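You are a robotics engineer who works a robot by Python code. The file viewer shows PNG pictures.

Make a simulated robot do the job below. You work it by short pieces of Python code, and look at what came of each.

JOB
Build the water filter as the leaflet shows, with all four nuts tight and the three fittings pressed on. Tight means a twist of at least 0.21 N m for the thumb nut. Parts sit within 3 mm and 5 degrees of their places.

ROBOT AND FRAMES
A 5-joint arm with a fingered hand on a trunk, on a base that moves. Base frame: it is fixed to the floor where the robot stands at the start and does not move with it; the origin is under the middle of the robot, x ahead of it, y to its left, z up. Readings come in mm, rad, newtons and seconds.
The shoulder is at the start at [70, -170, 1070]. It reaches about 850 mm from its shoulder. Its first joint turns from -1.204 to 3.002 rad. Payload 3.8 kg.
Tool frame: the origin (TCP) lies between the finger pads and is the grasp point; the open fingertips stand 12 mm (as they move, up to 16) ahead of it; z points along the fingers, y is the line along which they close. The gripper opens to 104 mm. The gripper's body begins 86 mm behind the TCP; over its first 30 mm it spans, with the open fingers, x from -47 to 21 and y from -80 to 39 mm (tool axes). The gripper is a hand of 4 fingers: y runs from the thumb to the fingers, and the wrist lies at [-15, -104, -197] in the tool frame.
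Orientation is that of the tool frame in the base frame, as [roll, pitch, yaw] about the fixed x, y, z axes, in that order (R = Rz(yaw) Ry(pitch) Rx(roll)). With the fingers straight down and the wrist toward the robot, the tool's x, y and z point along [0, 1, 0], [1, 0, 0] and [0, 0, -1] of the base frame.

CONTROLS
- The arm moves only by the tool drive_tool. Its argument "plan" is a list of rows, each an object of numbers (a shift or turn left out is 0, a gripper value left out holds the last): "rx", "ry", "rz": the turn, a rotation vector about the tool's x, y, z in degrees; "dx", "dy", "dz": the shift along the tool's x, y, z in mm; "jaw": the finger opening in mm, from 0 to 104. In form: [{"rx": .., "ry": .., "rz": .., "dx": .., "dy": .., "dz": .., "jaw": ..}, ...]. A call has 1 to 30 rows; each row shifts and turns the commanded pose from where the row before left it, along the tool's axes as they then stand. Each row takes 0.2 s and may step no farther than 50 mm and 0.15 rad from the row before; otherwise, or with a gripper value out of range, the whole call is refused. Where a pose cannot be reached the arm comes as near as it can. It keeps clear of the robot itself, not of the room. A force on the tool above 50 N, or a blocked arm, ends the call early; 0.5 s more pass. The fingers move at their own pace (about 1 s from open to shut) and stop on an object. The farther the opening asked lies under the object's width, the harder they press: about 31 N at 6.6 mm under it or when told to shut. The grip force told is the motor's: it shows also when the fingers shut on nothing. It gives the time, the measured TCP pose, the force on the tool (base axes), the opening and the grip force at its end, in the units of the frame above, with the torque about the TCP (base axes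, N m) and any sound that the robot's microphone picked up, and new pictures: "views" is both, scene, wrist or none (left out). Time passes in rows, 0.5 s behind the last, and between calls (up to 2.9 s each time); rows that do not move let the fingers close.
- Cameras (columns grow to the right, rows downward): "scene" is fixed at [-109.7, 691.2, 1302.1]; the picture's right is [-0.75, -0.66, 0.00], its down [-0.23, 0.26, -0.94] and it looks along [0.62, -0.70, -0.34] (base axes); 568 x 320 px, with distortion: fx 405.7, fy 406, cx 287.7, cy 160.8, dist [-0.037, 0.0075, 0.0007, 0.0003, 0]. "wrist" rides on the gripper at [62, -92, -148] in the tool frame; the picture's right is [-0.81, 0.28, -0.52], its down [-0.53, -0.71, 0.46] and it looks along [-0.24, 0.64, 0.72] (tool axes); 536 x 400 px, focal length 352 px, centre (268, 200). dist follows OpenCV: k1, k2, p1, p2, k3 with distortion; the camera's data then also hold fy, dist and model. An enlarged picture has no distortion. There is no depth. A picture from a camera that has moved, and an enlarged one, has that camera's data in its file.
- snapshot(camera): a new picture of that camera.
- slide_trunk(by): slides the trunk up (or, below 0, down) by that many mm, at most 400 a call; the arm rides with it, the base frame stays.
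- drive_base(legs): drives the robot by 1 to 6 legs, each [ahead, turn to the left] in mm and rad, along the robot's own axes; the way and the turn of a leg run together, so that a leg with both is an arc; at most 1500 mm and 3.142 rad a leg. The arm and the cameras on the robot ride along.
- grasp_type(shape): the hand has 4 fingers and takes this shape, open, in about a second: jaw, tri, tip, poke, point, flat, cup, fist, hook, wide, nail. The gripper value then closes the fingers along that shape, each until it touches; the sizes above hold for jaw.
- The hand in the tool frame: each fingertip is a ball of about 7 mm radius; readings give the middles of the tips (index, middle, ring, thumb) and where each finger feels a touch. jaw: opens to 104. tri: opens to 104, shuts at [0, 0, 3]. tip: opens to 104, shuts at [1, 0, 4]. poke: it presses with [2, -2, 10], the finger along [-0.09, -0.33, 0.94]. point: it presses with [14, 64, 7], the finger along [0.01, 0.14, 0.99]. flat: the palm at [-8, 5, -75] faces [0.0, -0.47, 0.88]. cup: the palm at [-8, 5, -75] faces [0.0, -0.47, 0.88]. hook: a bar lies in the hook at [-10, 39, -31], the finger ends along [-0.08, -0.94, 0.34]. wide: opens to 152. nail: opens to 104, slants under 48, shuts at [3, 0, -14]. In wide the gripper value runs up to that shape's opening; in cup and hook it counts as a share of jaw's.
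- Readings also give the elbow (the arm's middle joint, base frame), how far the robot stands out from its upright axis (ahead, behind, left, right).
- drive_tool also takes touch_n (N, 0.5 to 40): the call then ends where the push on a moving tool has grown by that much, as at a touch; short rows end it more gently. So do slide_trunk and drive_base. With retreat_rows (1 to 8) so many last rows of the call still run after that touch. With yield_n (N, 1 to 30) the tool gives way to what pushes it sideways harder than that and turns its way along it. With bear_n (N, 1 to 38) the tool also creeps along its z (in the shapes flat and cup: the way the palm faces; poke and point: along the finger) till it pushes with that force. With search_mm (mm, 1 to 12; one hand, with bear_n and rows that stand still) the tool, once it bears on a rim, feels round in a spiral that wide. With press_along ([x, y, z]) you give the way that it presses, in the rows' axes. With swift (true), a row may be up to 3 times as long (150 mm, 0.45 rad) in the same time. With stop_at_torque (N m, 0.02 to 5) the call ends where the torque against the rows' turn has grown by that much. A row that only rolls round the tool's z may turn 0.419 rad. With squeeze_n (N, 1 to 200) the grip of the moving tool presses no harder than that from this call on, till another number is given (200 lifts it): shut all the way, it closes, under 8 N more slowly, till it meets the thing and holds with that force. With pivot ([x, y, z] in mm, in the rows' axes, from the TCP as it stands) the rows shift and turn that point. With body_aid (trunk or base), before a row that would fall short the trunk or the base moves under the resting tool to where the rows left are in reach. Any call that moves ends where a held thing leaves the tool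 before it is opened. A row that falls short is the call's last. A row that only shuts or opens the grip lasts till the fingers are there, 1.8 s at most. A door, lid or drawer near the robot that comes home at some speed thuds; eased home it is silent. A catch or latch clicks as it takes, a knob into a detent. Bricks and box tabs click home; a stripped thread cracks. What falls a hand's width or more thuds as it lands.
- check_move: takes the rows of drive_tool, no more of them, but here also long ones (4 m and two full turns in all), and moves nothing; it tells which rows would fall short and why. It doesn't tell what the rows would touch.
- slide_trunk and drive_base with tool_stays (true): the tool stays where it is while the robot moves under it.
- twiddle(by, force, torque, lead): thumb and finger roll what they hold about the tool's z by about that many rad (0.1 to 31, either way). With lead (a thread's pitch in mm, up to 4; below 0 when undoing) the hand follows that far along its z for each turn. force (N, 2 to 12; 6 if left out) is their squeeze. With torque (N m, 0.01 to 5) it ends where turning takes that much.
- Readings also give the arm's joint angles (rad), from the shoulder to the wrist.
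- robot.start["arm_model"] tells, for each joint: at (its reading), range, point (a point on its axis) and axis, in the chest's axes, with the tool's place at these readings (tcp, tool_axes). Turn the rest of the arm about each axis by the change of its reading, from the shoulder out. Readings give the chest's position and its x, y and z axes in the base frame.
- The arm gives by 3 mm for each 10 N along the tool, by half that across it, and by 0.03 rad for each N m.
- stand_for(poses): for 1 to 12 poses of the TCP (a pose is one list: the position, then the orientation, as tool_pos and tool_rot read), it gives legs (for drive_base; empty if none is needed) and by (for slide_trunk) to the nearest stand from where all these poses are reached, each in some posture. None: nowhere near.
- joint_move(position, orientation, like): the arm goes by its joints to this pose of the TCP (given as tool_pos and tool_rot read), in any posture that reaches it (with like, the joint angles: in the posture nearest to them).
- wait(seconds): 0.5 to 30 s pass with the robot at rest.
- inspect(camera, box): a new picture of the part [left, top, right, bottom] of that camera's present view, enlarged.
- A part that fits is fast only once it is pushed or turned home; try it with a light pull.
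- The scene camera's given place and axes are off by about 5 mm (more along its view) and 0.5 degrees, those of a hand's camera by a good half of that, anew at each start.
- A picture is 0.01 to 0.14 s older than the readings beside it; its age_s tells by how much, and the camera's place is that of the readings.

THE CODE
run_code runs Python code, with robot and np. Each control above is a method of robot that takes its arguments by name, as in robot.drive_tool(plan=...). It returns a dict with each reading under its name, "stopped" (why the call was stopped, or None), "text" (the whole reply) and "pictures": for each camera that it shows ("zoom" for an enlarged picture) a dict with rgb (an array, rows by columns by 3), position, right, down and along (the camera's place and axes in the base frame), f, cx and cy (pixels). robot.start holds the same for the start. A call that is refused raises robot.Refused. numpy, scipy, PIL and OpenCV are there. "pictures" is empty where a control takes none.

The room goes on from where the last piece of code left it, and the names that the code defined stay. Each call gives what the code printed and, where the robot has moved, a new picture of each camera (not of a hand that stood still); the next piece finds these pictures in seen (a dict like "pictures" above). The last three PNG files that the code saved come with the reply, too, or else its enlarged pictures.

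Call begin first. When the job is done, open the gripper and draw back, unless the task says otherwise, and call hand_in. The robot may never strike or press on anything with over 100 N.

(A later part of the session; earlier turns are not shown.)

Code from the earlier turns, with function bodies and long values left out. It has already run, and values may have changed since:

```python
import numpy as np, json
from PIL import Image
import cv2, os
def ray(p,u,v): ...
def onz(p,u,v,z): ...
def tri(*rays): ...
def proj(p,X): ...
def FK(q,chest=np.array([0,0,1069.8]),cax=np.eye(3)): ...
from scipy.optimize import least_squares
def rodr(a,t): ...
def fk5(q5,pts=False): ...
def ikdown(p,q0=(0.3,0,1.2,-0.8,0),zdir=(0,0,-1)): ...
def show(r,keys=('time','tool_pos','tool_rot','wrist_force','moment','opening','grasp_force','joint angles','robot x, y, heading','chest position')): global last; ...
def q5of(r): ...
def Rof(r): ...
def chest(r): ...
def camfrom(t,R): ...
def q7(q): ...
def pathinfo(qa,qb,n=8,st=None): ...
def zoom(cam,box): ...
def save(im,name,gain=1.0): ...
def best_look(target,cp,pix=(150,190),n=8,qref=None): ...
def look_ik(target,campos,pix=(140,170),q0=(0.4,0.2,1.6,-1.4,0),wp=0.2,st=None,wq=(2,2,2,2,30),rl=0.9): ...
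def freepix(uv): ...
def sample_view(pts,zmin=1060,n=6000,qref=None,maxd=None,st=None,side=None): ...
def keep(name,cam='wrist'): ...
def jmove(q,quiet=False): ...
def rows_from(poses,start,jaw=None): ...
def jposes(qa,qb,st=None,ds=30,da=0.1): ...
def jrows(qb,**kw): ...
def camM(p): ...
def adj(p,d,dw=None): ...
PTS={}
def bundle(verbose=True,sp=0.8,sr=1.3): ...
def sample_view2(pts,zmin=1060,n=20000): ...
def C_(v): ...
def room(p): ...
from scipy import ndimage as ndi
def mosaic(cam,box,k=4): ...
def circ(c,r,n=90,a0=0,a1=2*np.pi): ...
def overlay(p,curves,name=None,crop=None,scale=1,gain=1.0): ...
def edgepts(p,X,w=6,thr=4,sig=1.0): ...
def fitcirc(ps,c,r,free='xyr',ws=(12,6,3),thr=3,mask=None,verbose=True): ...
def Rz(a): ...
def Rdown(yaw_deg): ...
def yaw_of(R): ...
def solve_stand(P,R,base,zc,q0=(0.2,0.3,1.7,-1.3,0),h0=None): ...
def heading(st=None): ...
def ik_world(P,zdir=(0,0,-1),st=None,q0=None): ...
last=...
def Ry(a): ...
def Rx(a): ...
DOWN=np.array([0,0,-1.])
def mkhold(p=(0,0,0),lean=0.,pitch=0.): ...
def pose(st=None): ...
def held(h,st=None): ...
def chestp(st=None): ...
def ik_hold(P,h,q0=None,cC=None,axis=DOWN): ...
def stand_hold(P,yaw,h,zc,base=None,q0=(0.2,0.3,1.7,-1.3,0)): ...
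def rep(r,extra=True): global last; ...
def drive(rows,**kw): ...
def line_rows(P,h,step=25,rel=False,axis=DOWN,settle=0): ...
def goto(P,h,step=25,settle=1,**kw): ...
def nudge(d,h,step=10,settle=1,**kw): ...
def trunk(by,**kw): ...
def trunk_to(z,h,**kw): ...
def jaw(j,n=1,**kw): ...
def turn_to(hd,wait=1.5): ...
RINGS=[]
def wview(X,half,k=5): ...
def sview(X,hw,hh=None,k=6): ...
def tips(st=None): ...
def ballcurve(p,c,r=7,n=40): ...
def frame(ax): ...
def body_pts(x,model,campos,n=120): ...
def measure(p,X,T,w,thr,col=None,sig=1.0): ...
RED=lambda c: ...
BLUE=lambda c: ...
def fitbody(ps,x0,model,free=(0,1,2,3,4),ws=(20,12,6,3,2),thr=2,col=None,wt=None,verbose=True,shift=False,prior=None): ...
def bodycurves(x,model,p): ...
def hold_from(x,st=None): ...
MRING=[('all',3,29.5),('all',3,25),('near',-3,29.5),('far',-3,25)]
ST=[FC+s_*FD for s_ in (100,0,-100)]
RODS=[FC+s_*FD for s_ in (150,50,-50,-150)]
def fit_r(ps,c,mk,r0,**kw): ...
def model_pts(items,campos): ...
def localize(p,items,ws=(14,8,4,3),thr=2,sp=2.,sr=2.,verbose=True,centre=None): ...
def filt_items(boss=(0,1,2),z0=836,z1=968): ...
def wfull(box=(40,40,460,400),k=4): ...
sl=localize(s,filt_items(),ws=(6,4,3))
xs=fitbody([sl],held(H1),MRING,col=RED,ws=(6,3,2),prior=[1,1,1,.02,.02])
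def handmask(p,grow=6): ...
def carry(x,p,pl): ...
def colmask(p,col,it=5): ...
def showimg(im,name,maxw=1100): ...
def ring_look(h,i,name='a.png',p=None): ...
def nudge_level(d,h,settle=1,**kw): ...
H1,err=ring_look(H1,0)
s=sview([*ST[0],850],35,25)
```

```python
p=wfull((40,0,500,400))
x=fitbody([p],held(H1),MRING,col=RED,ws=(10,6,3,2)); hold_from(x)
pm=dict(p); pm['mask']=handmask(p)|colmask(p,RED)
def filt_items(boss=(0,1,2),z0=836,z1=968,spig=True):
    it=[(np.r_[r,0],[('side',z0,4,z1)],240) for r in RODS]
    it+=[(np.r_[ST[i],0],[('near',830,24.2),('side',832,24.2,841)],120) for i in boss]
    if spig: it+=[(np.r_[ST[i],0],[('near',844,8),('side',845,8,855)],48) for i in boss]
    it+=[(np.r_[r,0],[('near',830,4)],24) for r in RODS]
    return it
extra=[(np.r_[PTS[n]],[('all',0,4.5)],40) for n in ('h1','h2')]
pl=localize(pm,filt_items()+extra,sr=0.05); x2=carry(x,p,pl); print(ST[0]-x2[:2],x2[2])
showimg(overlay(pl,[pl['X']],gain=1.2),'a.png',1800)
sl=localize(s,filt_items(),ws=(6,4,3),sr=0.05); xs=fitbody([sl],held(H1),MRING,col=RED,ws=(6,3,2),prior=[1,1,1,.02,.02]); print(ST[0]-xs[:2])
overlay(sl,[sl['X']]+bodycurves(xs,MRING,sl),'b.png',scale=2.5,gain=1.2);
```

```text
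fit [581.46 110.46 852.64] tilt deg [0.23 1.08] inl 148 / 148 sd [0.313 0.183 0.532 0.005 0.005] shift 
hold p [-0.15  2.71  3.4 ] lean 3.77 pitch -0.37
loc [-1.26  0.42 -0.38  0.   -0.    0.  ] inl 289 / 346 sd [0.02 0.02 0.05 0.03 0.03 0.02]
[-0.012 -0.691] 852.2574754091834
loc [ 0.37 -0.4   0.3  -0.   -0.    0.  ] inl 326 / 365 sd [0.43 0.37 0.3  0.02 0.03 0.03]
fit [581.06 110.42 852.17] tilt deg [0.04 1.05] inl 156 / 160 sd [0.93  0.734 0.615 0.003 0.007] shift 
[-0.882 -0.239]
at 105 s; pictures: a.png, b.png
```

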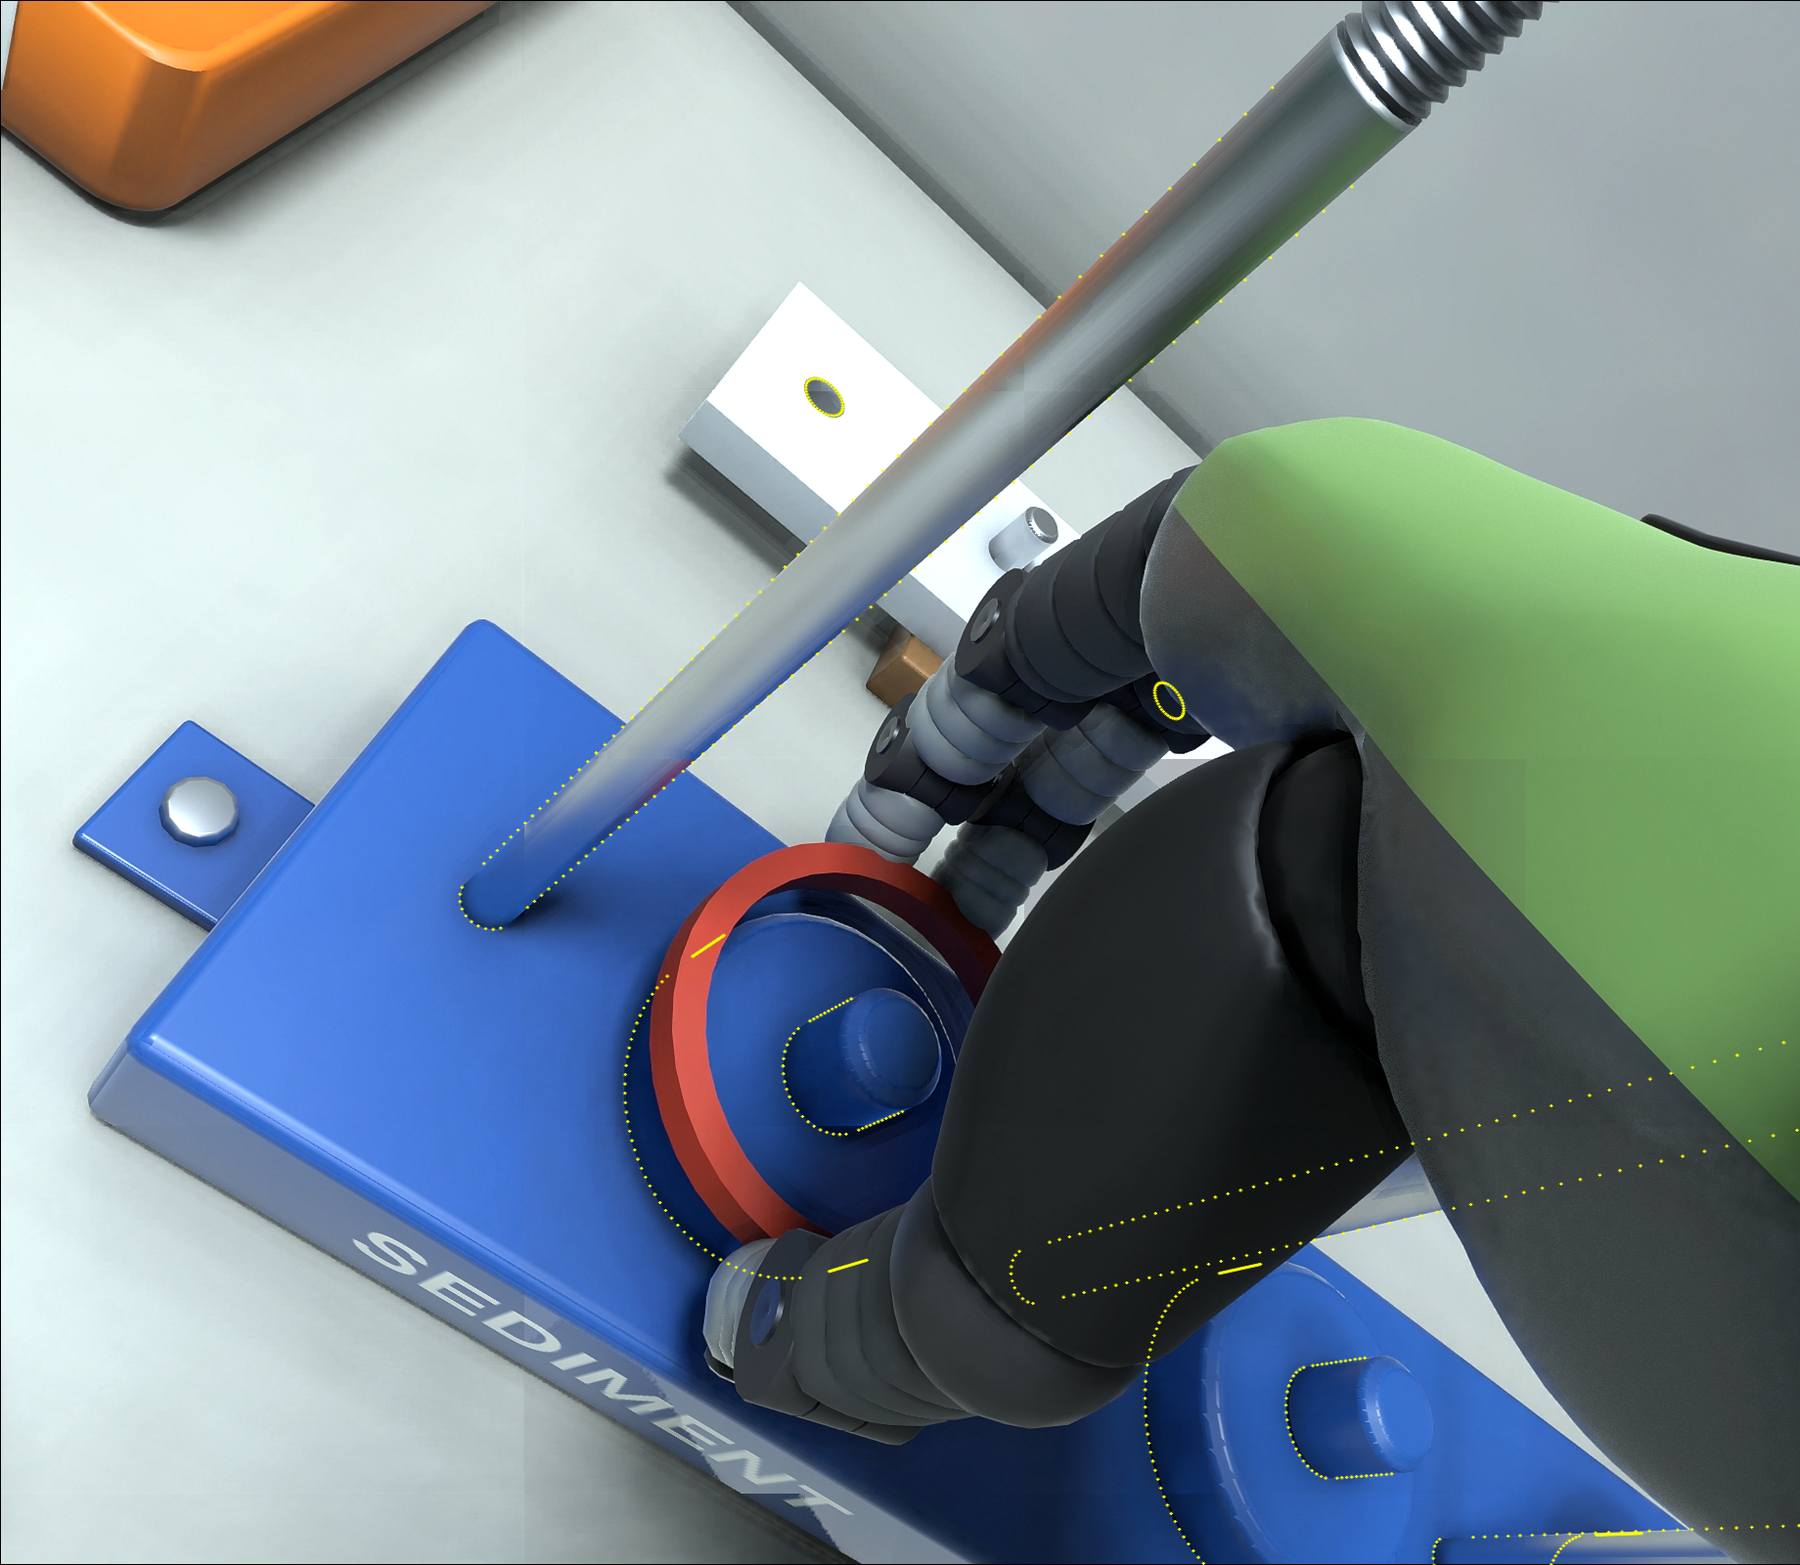

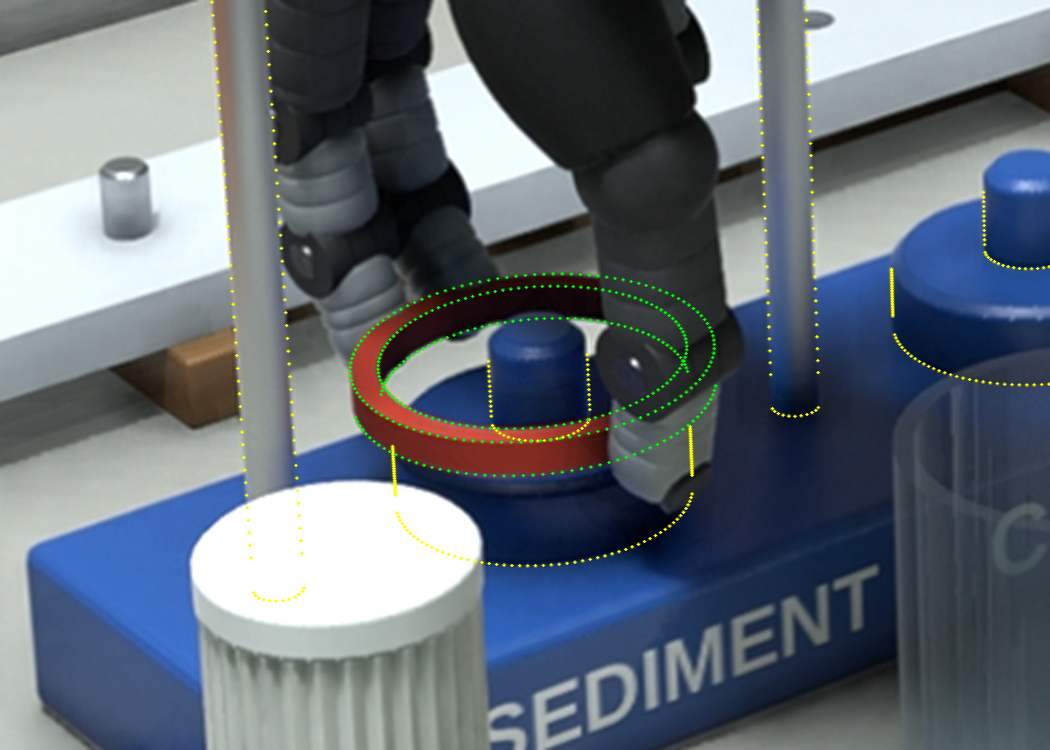

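```python
def filt_items(boss=(0,1,2),z0=836,z1=900,spig=True):
    it=[(np.r_[r,0],[('side',z0,3.92,z1)],160) for r in RODS]
    it+=[(np.r_[ST[i],0],[('near',830,24.2),('side',832,24.2,841)],120) for i in boss]
    if spig: it+=[(np.r_[ST[i],0],[('near',844,8),('side',845,8,855)],48) for i in boss]
    it+=[(np.r_[r,0],[('near',830,3.92)],24) for r in RODS]
    return it
nudge([-0.3,-0.6,0],H1)
r=trunk(-16,touch_n=3)
print(held(H1))
s=sview([*ST[0],850],35,25); overlay(s,[],'b.png',scale=2,gain=1.2);
p=wview(held(H1),90,5); save(p,'a.png',1.2)
```

```text
t=105.1 pos=[578.7, 111.1, 855.7] yaw=-6.6 zc=1299.9 F=[-0.2, 0.3, 0.2] M=[0.01, 0.0, -0.04] op=52.0 g=8.3 {'touch': [[8.1, 27.9, 4.0], [-6.5, 28.3, 4.1], None, [0.1, -28.5, 3.3]]} 
t=106.7 pos=[580.6, 111.6, 841.5] yaw=-6.6 zc=1284.4 F=[0.1, 0.9, 0.9] M=[0.0, 0.0, 0.03] op=51.9 g=7.8 {'touch': [[8.7, 30.3, 4.5], [-6.9, 28.6, 3.9], None, [0.0, -27.9, 2.8]]} STOP: the force on the tool changed by as much as was asked; the commanded pose is now the measured one
[583.234 110.889 838.217]
at 107 s; pictures: scene, wrist, b.png, a.png
```

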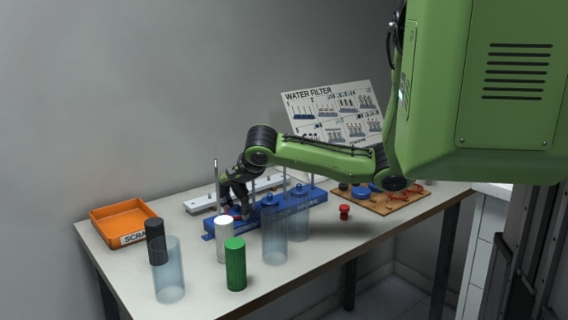

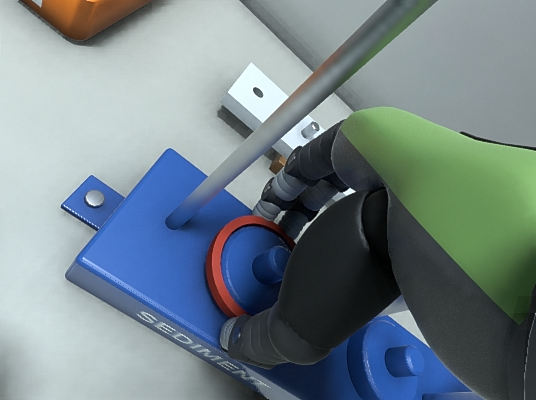

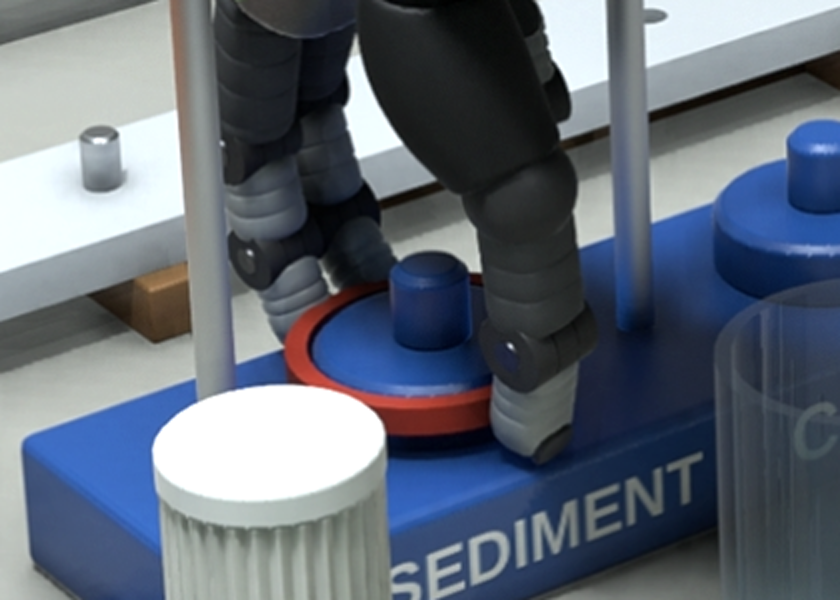

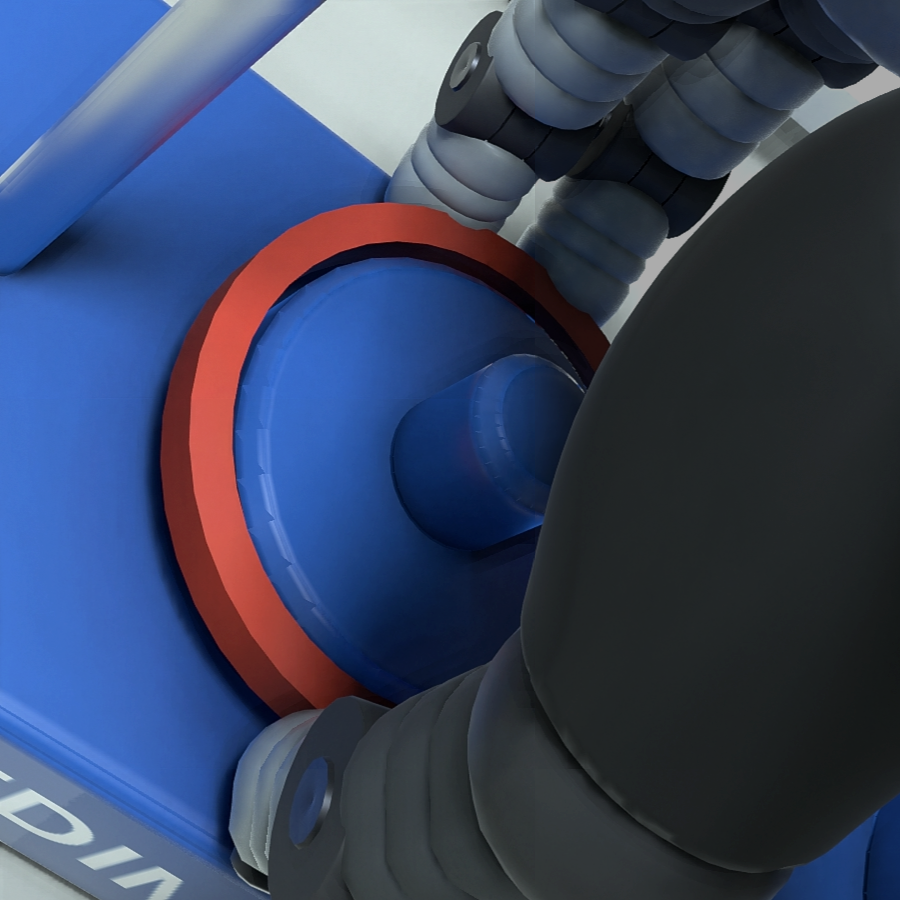

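```python
jaw(72,n=2)
trunk(50,touch_n=5)
p=wview([*ST[0],835],90,5); s=sview([*ST[0],850],35,25)
x=fitbody([p,s],[*ST[0],833],MRING,col=RED,shift=True,ws=(14,8,4,2)); print(ST[0]-x[:2])
overlay(s,[],'b.png',scale=2,gain=1.2); overlay(p,bodycurves(x,MRING,p),'a.png',gain=1.2);
```

```text
t=108.3 pos=[580.4, 111.6, 841.1] yaw=-6.6 zc=1284.5 F=[0.4, 0.1, -0.4] M=[0.01, -0.01, 0.0] op=73.6 g=0.1 {'mean force': [-0.02, -0.14, 0.01]} 
t=111.9 pos=[580.1, 112.2, 892.1] yaw=-6.6 zc=1335.0 F=[0.8, 0.4, -0.2] M=[-0.02, 0.01, 0.01] op=73.6 g=0.2  
fit [582.07 110.87 831.93] tilt deg [-0.02 -0.02] inl 330 / 332 sd [0.066 0.057 0.153 0.002 0.002] shift [[3.0, -1.1]]
[-1.887 -0.688]
at 112 s; pictures: scene, wrist, b.png, a.png
```

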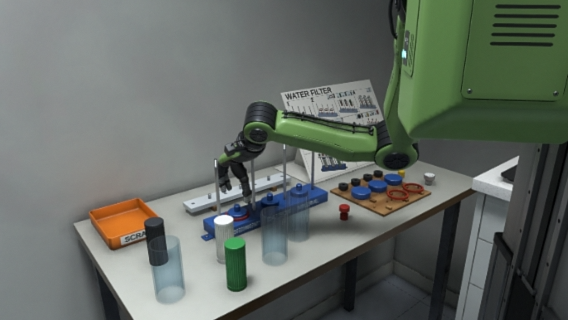

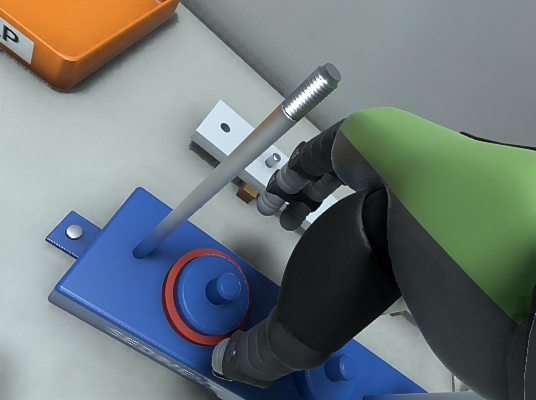

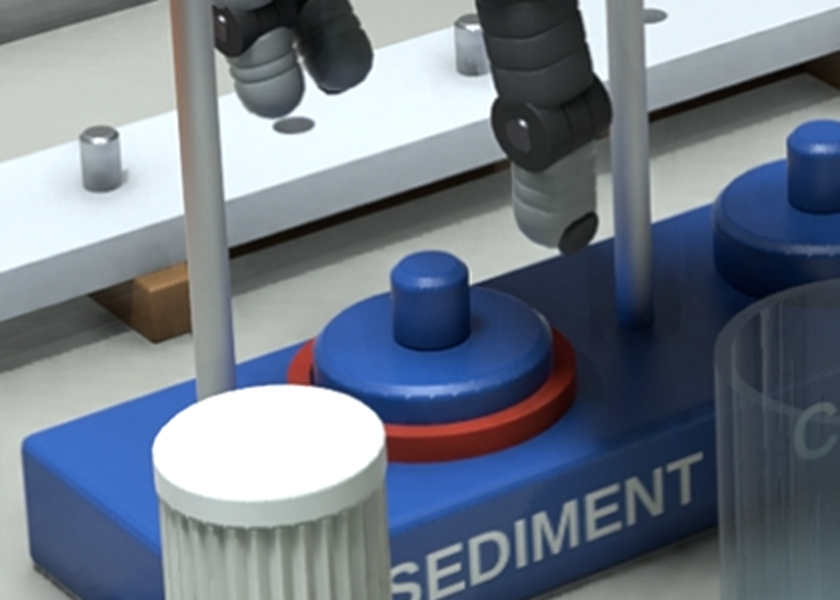

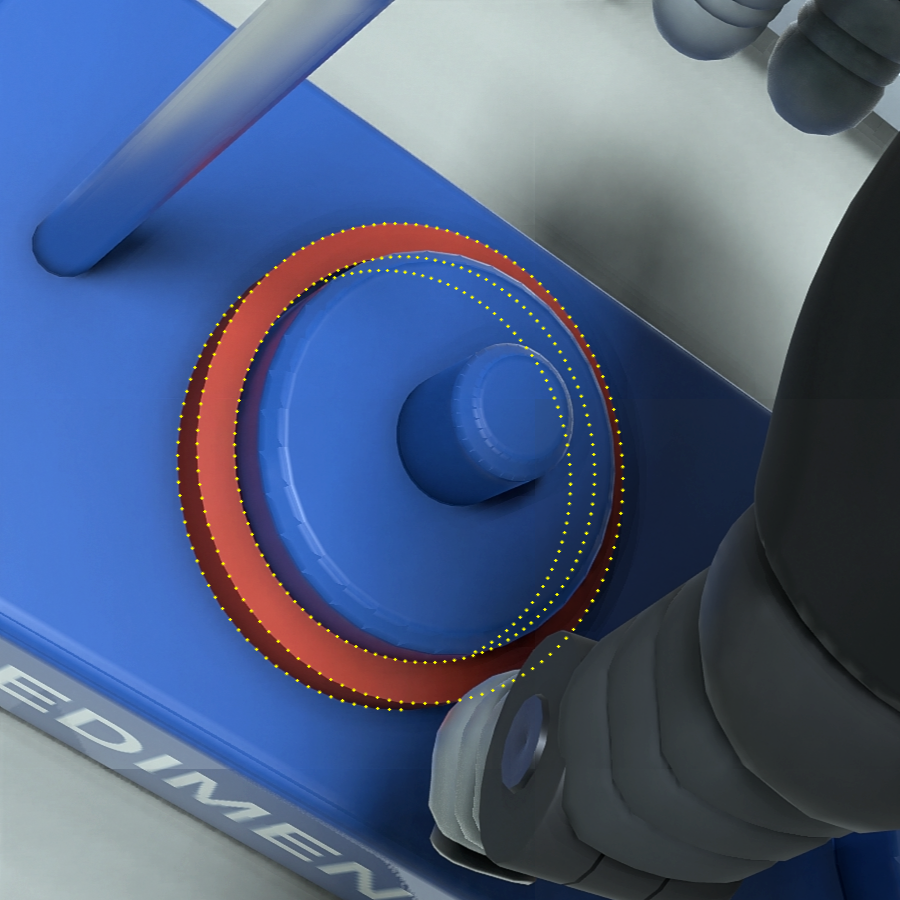

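```python
trunk(1478-last['chest position'][2],touch_n=6)
HR=mkhold((-0.3,1.0,4.3),lean=4,pitch=-1.5)
def approach(P,yaw,h,zhigh=1030,zc=1478):
    hd,q,e=stand_hold([*P[:2],zhigh],yaw,h,zc); print('heading',round(hd,1),q,round(e,2)); assert e<1
    if abs(hd-heading())>1.5: turn_to(hd)
    goto([*P[:2],zhigh],h)
def ring_pre(i):
    approach(RINGS[i],-54,HR)
    trunk_to(842,HR)
    p=wview(RINGS[i],90,4)
    x=fitbody([p],RINGS[i]-[0,0,3],MRING,free=(0,1,2),col=RED,ws=(14,8,4,2))
    d=x[:3]-held(HR); print('d',d)
    overlay(p,bodycurves(x,MRING,p),'a.png',gain=1.2)
    return d
d=ring_pre(1)
```

```text
t=121.3 pos=[579.9, 111.2, 1036.3] yaw=-6.6 zc=1477.5 F=[-0.6, 0.1, 0.0] M=[0.0, 0.02, 0.06] op=73.6 g=0.0  
heading -10.3 [-0.103  0.569  1.958 -1.446  0.92 ] 0.0
t=125.4 pos=[370.3, -281.6, 1034.8] yaw=-51.8 zc=1477.5 F=[0.0, 0.2, 0.5] M=[-0.01, -0.02, 0.0] op=73.6 g=0.1 {'mean force': [0.03, 0.18, 0.15]} 
  base [-1.7, 163.8, -0.18] heading -10.3
t=126.7 pos=[353.9, -288.8, 1035.6] yaw=-53.9 zc=1477.5 F=[-0.2, -0.5, -0.3] M=[-0.04, 0.01, -0.02] op=73.6 g=0.0  
t=129.4 pos=[354.3, -288.8, 846.9] yaw=-53.7 zc=1290.0 F=[-0.3, 1.1, 1.0] M=[0.03, 0.05, -0.03] op=73.6 g=0.1  
fit [ 355.73 -288.73  817.52] tilt deg [0. 0.] inl 304 / 309 sd [0.016 0.046 0.067] shift 
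d [  1.253   1.347 -25.149]
at 129 s; pictures: scene, wrist, a.png
```

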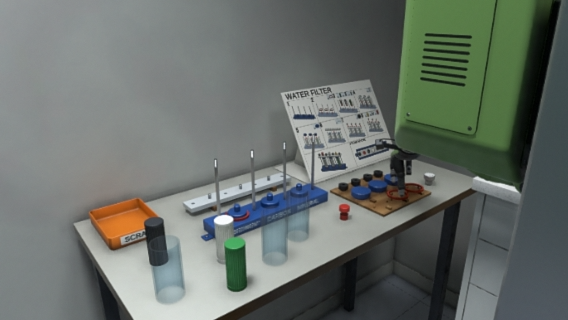

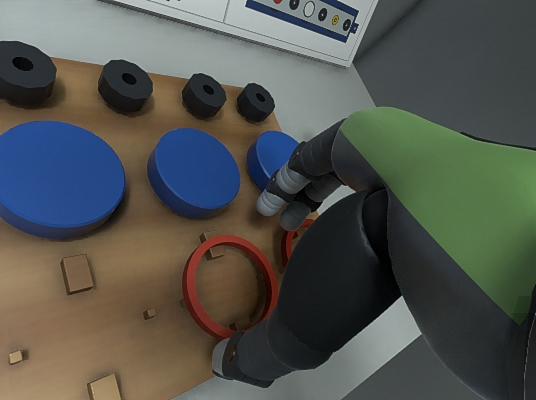

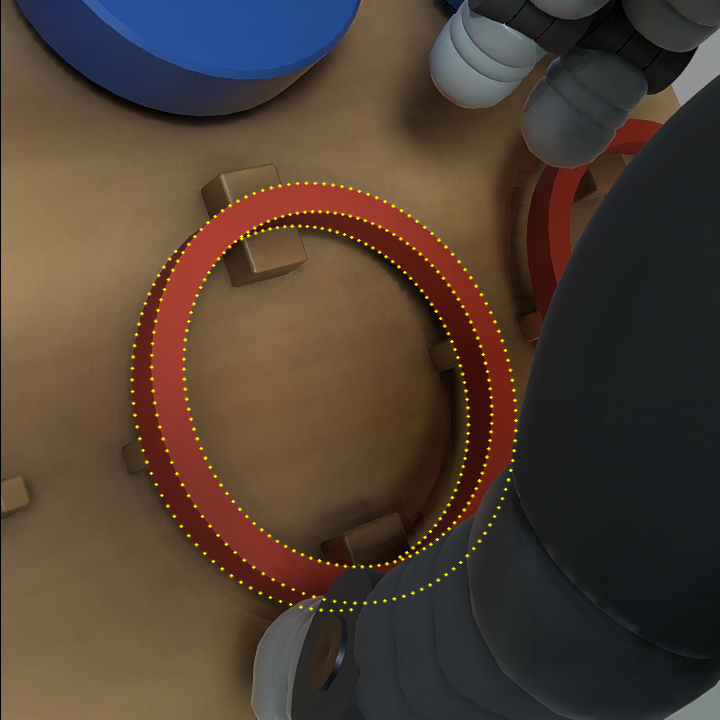

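```python
def ring_grab(i,d):
    nudge([d[0],d[1],0],HR)
    trunk(d[2]+1,touch_n=4)
    p=wview(held(HR),90,4)
    x=fitbody([p],RINGS[i]-[0,0,3],MRING,free=(0,1,2),col=RED,ws=(14,8,4,2))
    d=x[:3]-held(HR); print('d',d)
    if np.abs(d).max()>0.6 and np.abs(d).max()<4: nudge(d,HR)
    jaw(40,n=3,squeeze_n=8)
    trunk(40)
    p=wview(held(HR),90,5); s=sview(held(HR),25,20)
    x=fitbody([p,s],held(HR),MRING,col=RED,shift=True)
    overlay(p,bodycurves(x,MRING,p),'a.png',gain=1.3); overlay(s,bodycurves(x,MRING,s),'b.png',scale=2,gain=1.3)
    return hold_from(x)
H1=ring_grab(1,d)
```

```text
t=130.1 pos=[355.0, -287.7, 847.1] yaw=-53.7 zc=1290.1 F=[0.5, 0.5, -0.1] M=[0.03, 0.0, -0.01] op=73.6 g=0.1  
t=132.1 pos=[355.4, -288.2, 822.2] yaw=-53.7 zc=1268.4 F=[-0.4, 0.1, 0.2] M=[-0.02, 0.0, 0.03] op=73.6 g=0.2  
fit [ 356.36 -289.35  818.35] tilt deg [0. 0.] inl 219 / 220 sd [0.023 0.067 0.096] shift 
d [0.78  0.103 0.392]
t=133.3 pos=[356.5, -286.8, 821.5] yaw=-53.8 zc=1268.4 F=[0.9, 0.1, -0.6] M=[-0.01, -0.05, 0.02] op=73.6 g=0.1  
t=134.9 pos=[356.5, -286.8, 821.4] yaw=-53.8 zc=1268.4 F=[0.2, 0.4, 0.3] M=[0.02, -0.01, -0.02] op=51.2 g=7.9 {'mean force': [0.17, 0.1, 0.01], 'touch': [[7.9, 26.2, 3.5], [-6.1, 26.3, 3.9], None, [-1.8, -29.5, 2.7]]} 
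t=136.0 pos=[356.5, -287.2, 860.6] yaw=-53.8 zc=1302.9 F=[-0.4, 0.4, -0.8] M=[-0.02, -0.02, -0.01] op=50.8 g=7.3 {'touch': [[8.3, 25.7, 4.2], [-8.1, 26.7, 3.7], None, [-0.2, -29.2, 3.4]]} 
fit [ 354.48 -288.45  855.66] tilt deg [0.4  0.38] inl 283 / 334 sd [0.042 0.217 0.293 0.002 0.002] shift [[-7.8, -3.7]]
hold p [-2.02 -0.33  5.09] lean 3.52 pitch -1.56
at 136 s; pictures: scene, wrist, a.png, b.png
```

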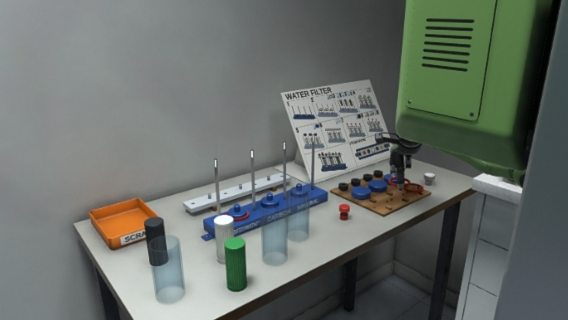

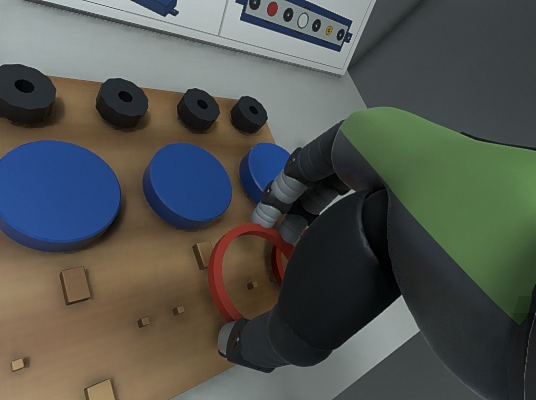

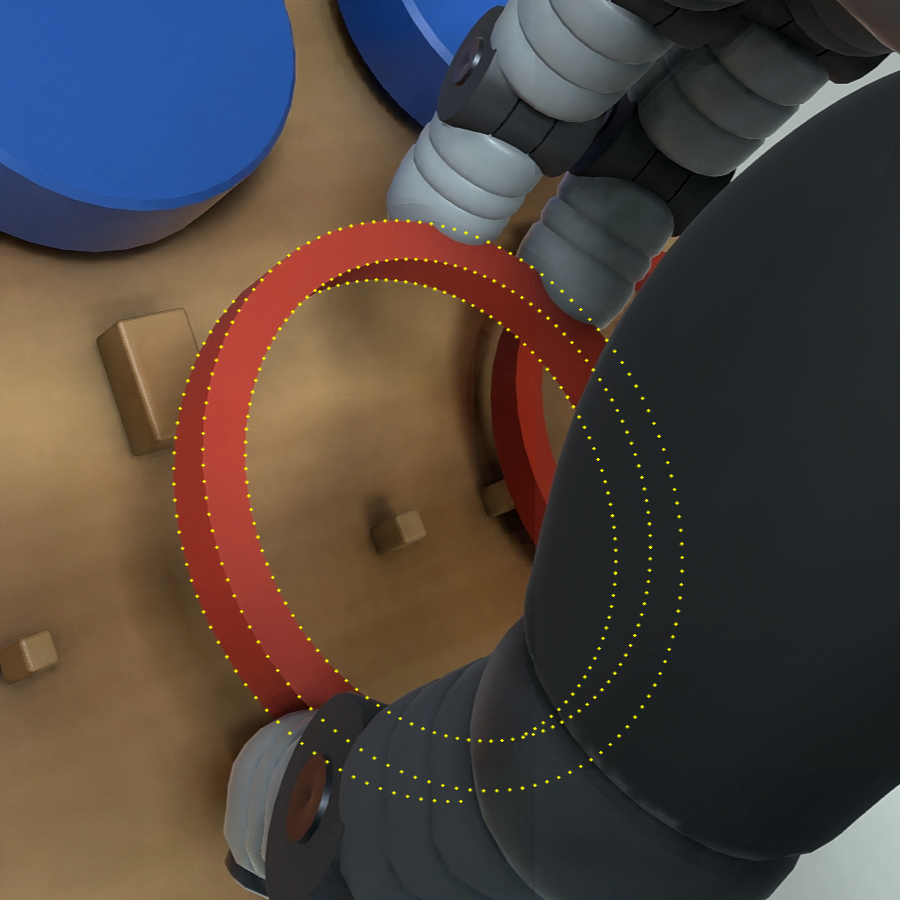

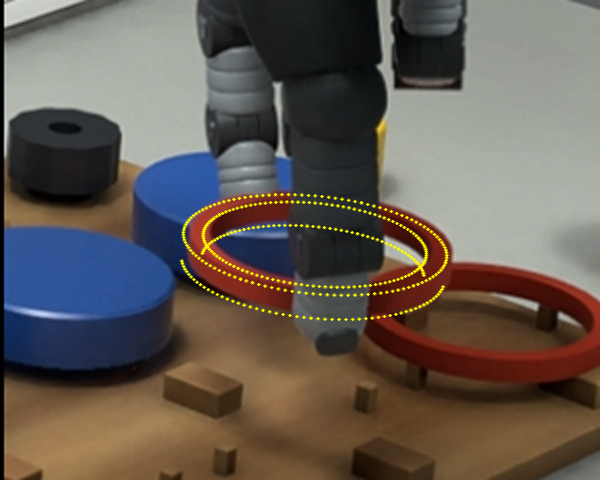

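```python
def ring_look(h,i,name='a.png'):
    p=wfull((90,90,440,400)); s=sview([*ST[i],850],35,25)
    x=fitbody([p],held(h),MRING,col=RED,ws=(12,6,3,2)); hh=hold_from(x)
    pm=dict(p); pm['mask']=handmask(p)|colmask(p,RED)
    pl=localize(pm,filt_items(),sr=0.1); pl.pop('mask')
    x2=carry(x,p,pl)
    err=np.r_[ST[i]-x2[:2],x2[2]]; print('to station',err.round(2),'tilt',np.degrees(x2[3:]).round(2))
    showimg(overlay(pl,[pl['X']]+bodycurves(x2,MRING,pl),gain=1.2),name,900)
    sl=localize(s,filt_items(),ws=(6,4,3),sr=0.05); xs=fitbody([sl],x2,MRING,col=RED,ws=(6,3,2),prior=[1,1,1,.02,.02]); print('scene says',ST[i]-xs[:2])
    overlay(sl,bodycurves(xs,MRING,sl),'b.png',scale=2,gain=1.2)
    return hh,err
def top(): 
    if 1478-last['chest position'][2]>3: trunk(1478-last['chest position'][2])
top()
approach(ST[1],-9,H1)
nudge([*(ST[1]-held(H1)[:2]),0],H1)
trunk_to(856,H1,touch_n=4)
H1,err=ring_look(H1,1)
```

```text
t=138.6 pos=[356.4, -288.1, 1036.0] yaw=-53.8 zc=1478.6 F=[0.2, -0.3, -0.4] M=[0.01, 0.02, 0.0] op=51.0 g=7.7 {'touch': [[7.8, 26.2, 4.2], [-6.3, 27.1, 3.6], None, [-1.0, -29.4, 3.0]]} 
heading 18.7 [ 0.034  0.395  1.883 -1.357  0.565] 0.0
t=142.0 pos=[529.5, -65.4, 1037.4] yaw=-25.2 zc=1478.7 F=[-0.3, 0.6, -0.1] M=[0.01, 0.01, 0.0] op=51.0 g=8.2 {'mean force': [0.01, -0.07, -0.06], 'touch': [[8.1, 25.4, 3.7], [-7.0, 27.2, 4.8], None, [-0.6, -29.8, 4.4]]} 
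  base [-0.3, 168.5, 0.311] heading 17.8
t=143.4 pos=[564.7, 13.7, 1034.9] yaw=-8.0 zc=1478.7 F=[0.1, 0.5, 0.2] M=[-0.02, -0.01, -0.04] op=51.1 g=8.2 {'touch': [[8.9, 26.5, 3.4], [-7.1, 26.9, 5.2], None, [-0.4, -29.2, 4.1]]} 
t=143.9 pos=[566.0, 13.1, 1033.8] yaw=-8.2 zc=1478.6 F=[0.3, -0.4, 0.2] M=[-0.03, 0.02, -0.01] op=51.1 g=8.4 {'touch': [[8.0, 25.8, 3.1], [-6.5, 26.9, 5.2], None, [-0.3, -29.3, 3.1]]} 
t=155.3 pos=[566.7, 13.5, 861.3] yaw=-8.1 zc=1307.7 F=[-0.1, 0.3, 1.3] M=[-0.06, -0.02, -0.03] op=50.8 g=7.8 {'touch': [[8.1, 25.5, 4.4], [-7.2, 27.6, 3.5], None, [-1.8, -29.6, 2.6]]} 
fit [564.79  10.24 858.52] tilt deg [-0.27 -1.3 ] inl 152 / 153 sd [0.313 0.192 0.52  0.005 0.004] shift 
hold p [-3.32 -1.51  2.95] lean 4.88 pitch -1.66
loc [-1.06 -0.64 -0.69  0.01 -0.    0.01] inl 220 / 254 sd [0.03 0.03 0.06 0.06 0.05 0.05]
to station [  0.88   1.8  857.83] tilt [-0.27 -1.3 ]
loc [ 0.43 -0.43  0.11 -0.    0.    0.  ] inl 462 / 518 sd [0.38 0.38 0.27 0.03 0.03 0.03]
fit [563.66   9.5  857.82] tilt deg [-0.39 -1.51] inl 159 / 165 sd [0.666 0.642 0.439 0.003 0.006] shift 
scene says [0.949 1.901]
at 155 s; pictures: scene, wrist, a.png, b.png
```

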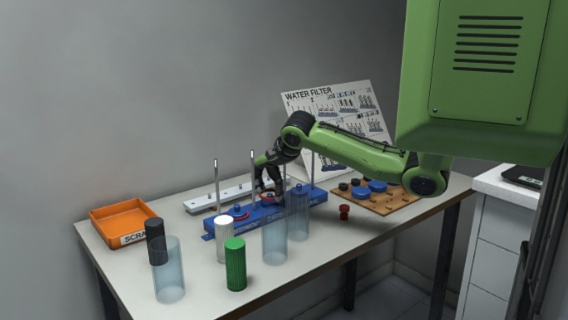

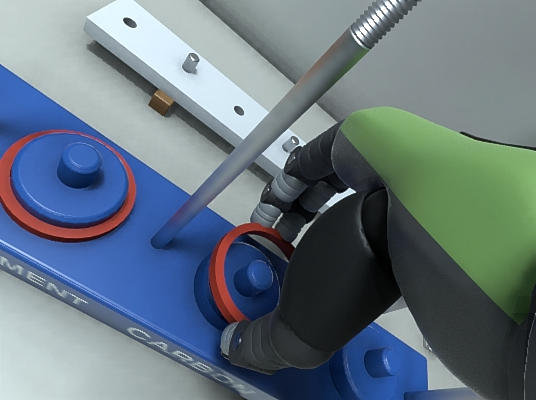

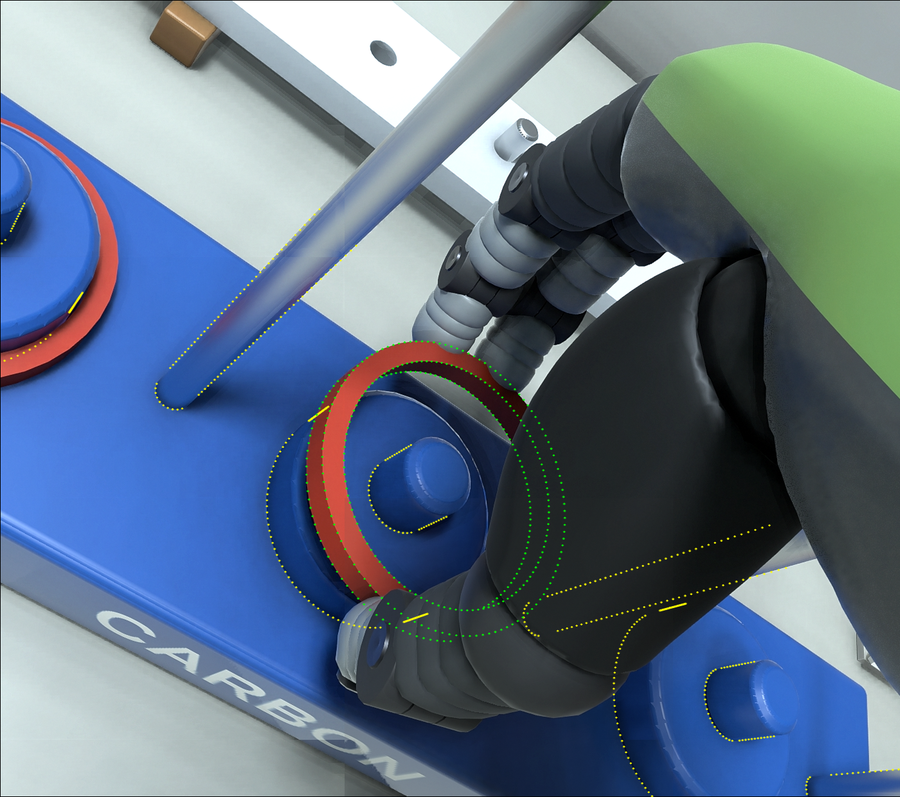

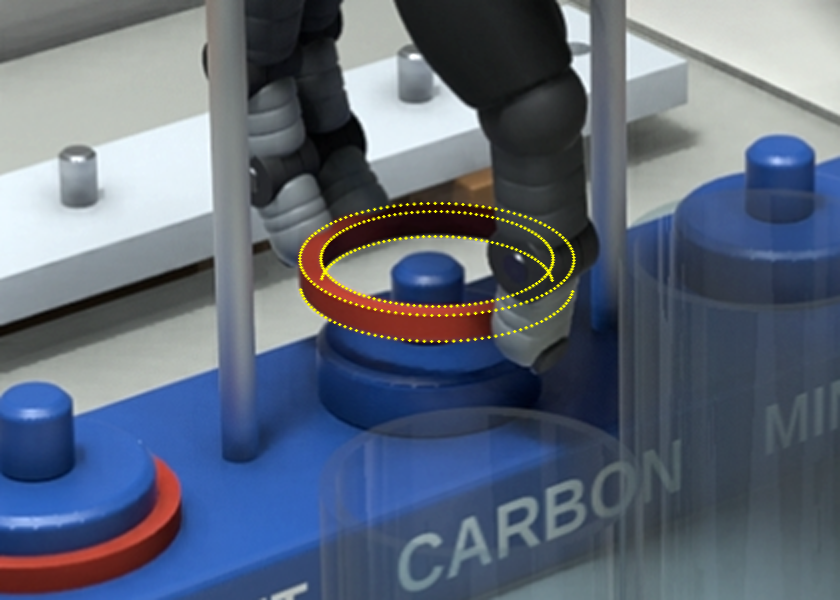

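```python
nudge([err[0],err[1],851-err[2]],H1,touch_n=4)
H1,err=ring_look(H1,1)
```

```text
t=156.3 pos=[566.6, 14.2, 853.8] yaw=-7.5 zc=1307.7 F=[0.2, -0.8, 0.6] M=[0.0, -0.01, -0.01] op=51.0 g=7.8 {'touch': [[7.8, 26.0, 3.3], [-6.0, 26.9, 4.0], None, [-1.1, -29.5, 3.0]]} 
fit [565.75  11.18 850.59] tilt deg [ 0.12 -1.32] inl 142 / 143 sd [0.341 0.204 0.567 0.005 0.004] shift 
hold p [-2.89 -0.53  3.4 ] lean 5.07 pitch -1.69
loc [-1.59  0.66  0.43  0.01 -0.    0.02] inl 224 / 247 sd [0.03 0.02 0.05 0.05 0.05 0.06]
to station [  0.45  -0.44 851.02] tilt [ 0.12 -1.32]
loc [ 0.71 -0.65 -0.04 -0.    0.    0.  ] inl 443 / 506 sd [0.41 0.41 0.29 0.03 0.02 0.03]
fit [564.03  11.89 850.79] tilt deg [ 0.12 -1.47] inl 158 / 165 sd [0.69  0.661 0.461 0.003 0.005] shift 
scene says [ 0.588 -0.488]
at 156 s; pictures: scene, wrist, a.png, b.png
```

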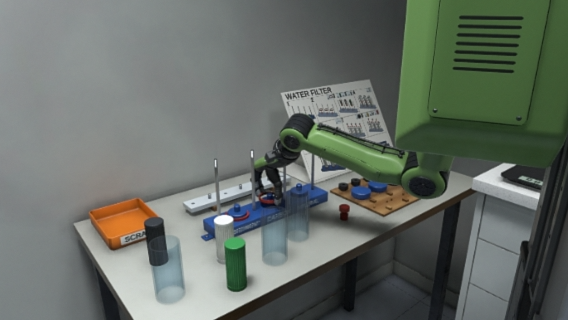

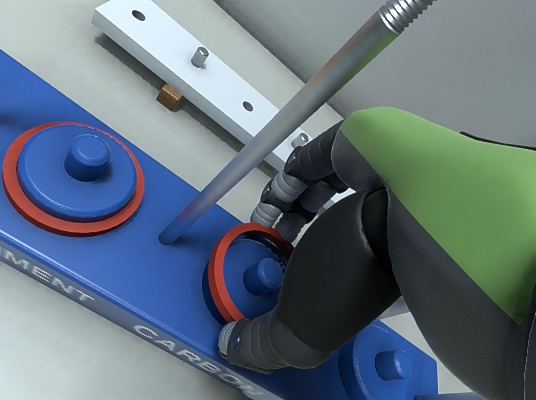

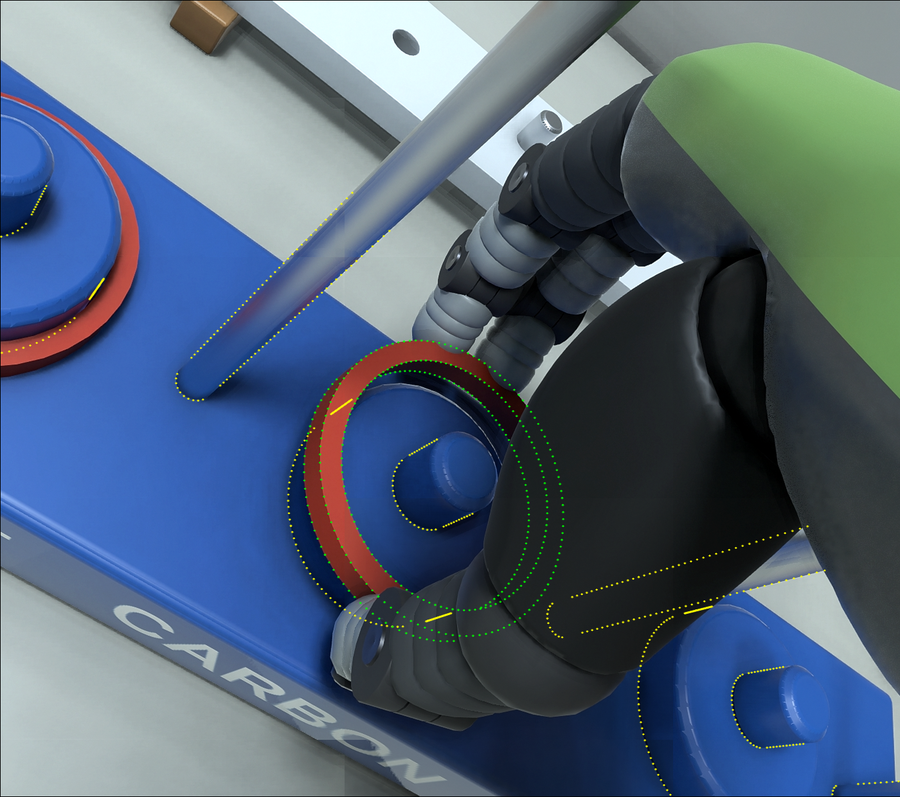

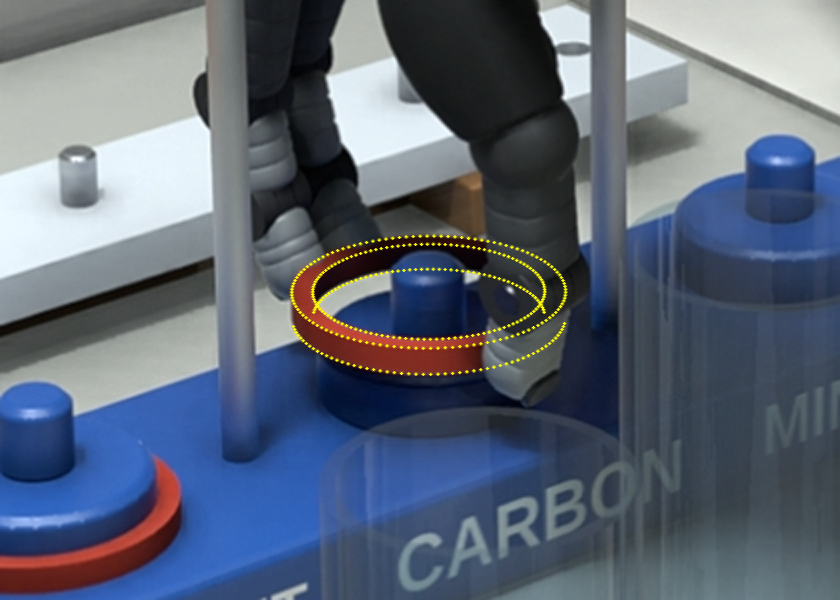

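```python
nudge([0.5,-0.45,0],H1)
nudge([0,0,-14.5],H1,step=3,touch_n=3)
print(held(H1))
s=sview([*ST[1],850],35,25); overlay(s,[],'b.png',scale=2,gain=1.2);
p=wview(held(H1),90,4); save(p,'a.png',1.2)
```

```text
t=156.8 pos=[566.7, 14.0, 853.8] yaw=-7.5 zc=1307.7 F=[0.4, -0.2, 0.1] M=[0.01, 0.02, 0.03] op=51.0 g=7.8 {'touch': [[8.6, 26.5, 3.9], [-7.1, 26.8, 3.8], None, [-1.0, -29.8, 3.1]]} 
t=158.5 pos=[566.2, 14.8, 842.8] yaw=-6.8 zc=1307.7 F=[-0.6, -1.1, 0.8] M=[0.03, 0.04, 0.01] op=51.0 g=8.8 {'touch': [[8.2, 25.9, 2.6], [-8.1, 26.4, 4.2], None, [0.1, -32.2, 4.1]], 'stopped in row 6': "the force on the tool changed by as much as was asked; the commanded pose now lies on the row's line, as far along as the tool got"} STOP: stopped in row 6: the force on the tool changed by as much as was asked; the commanded pose now lies on the row's line, as far along as the tool got
[565.388  11.773 839.583]
at 158 s; pictures: scene, wrist, b.png, a.png
```

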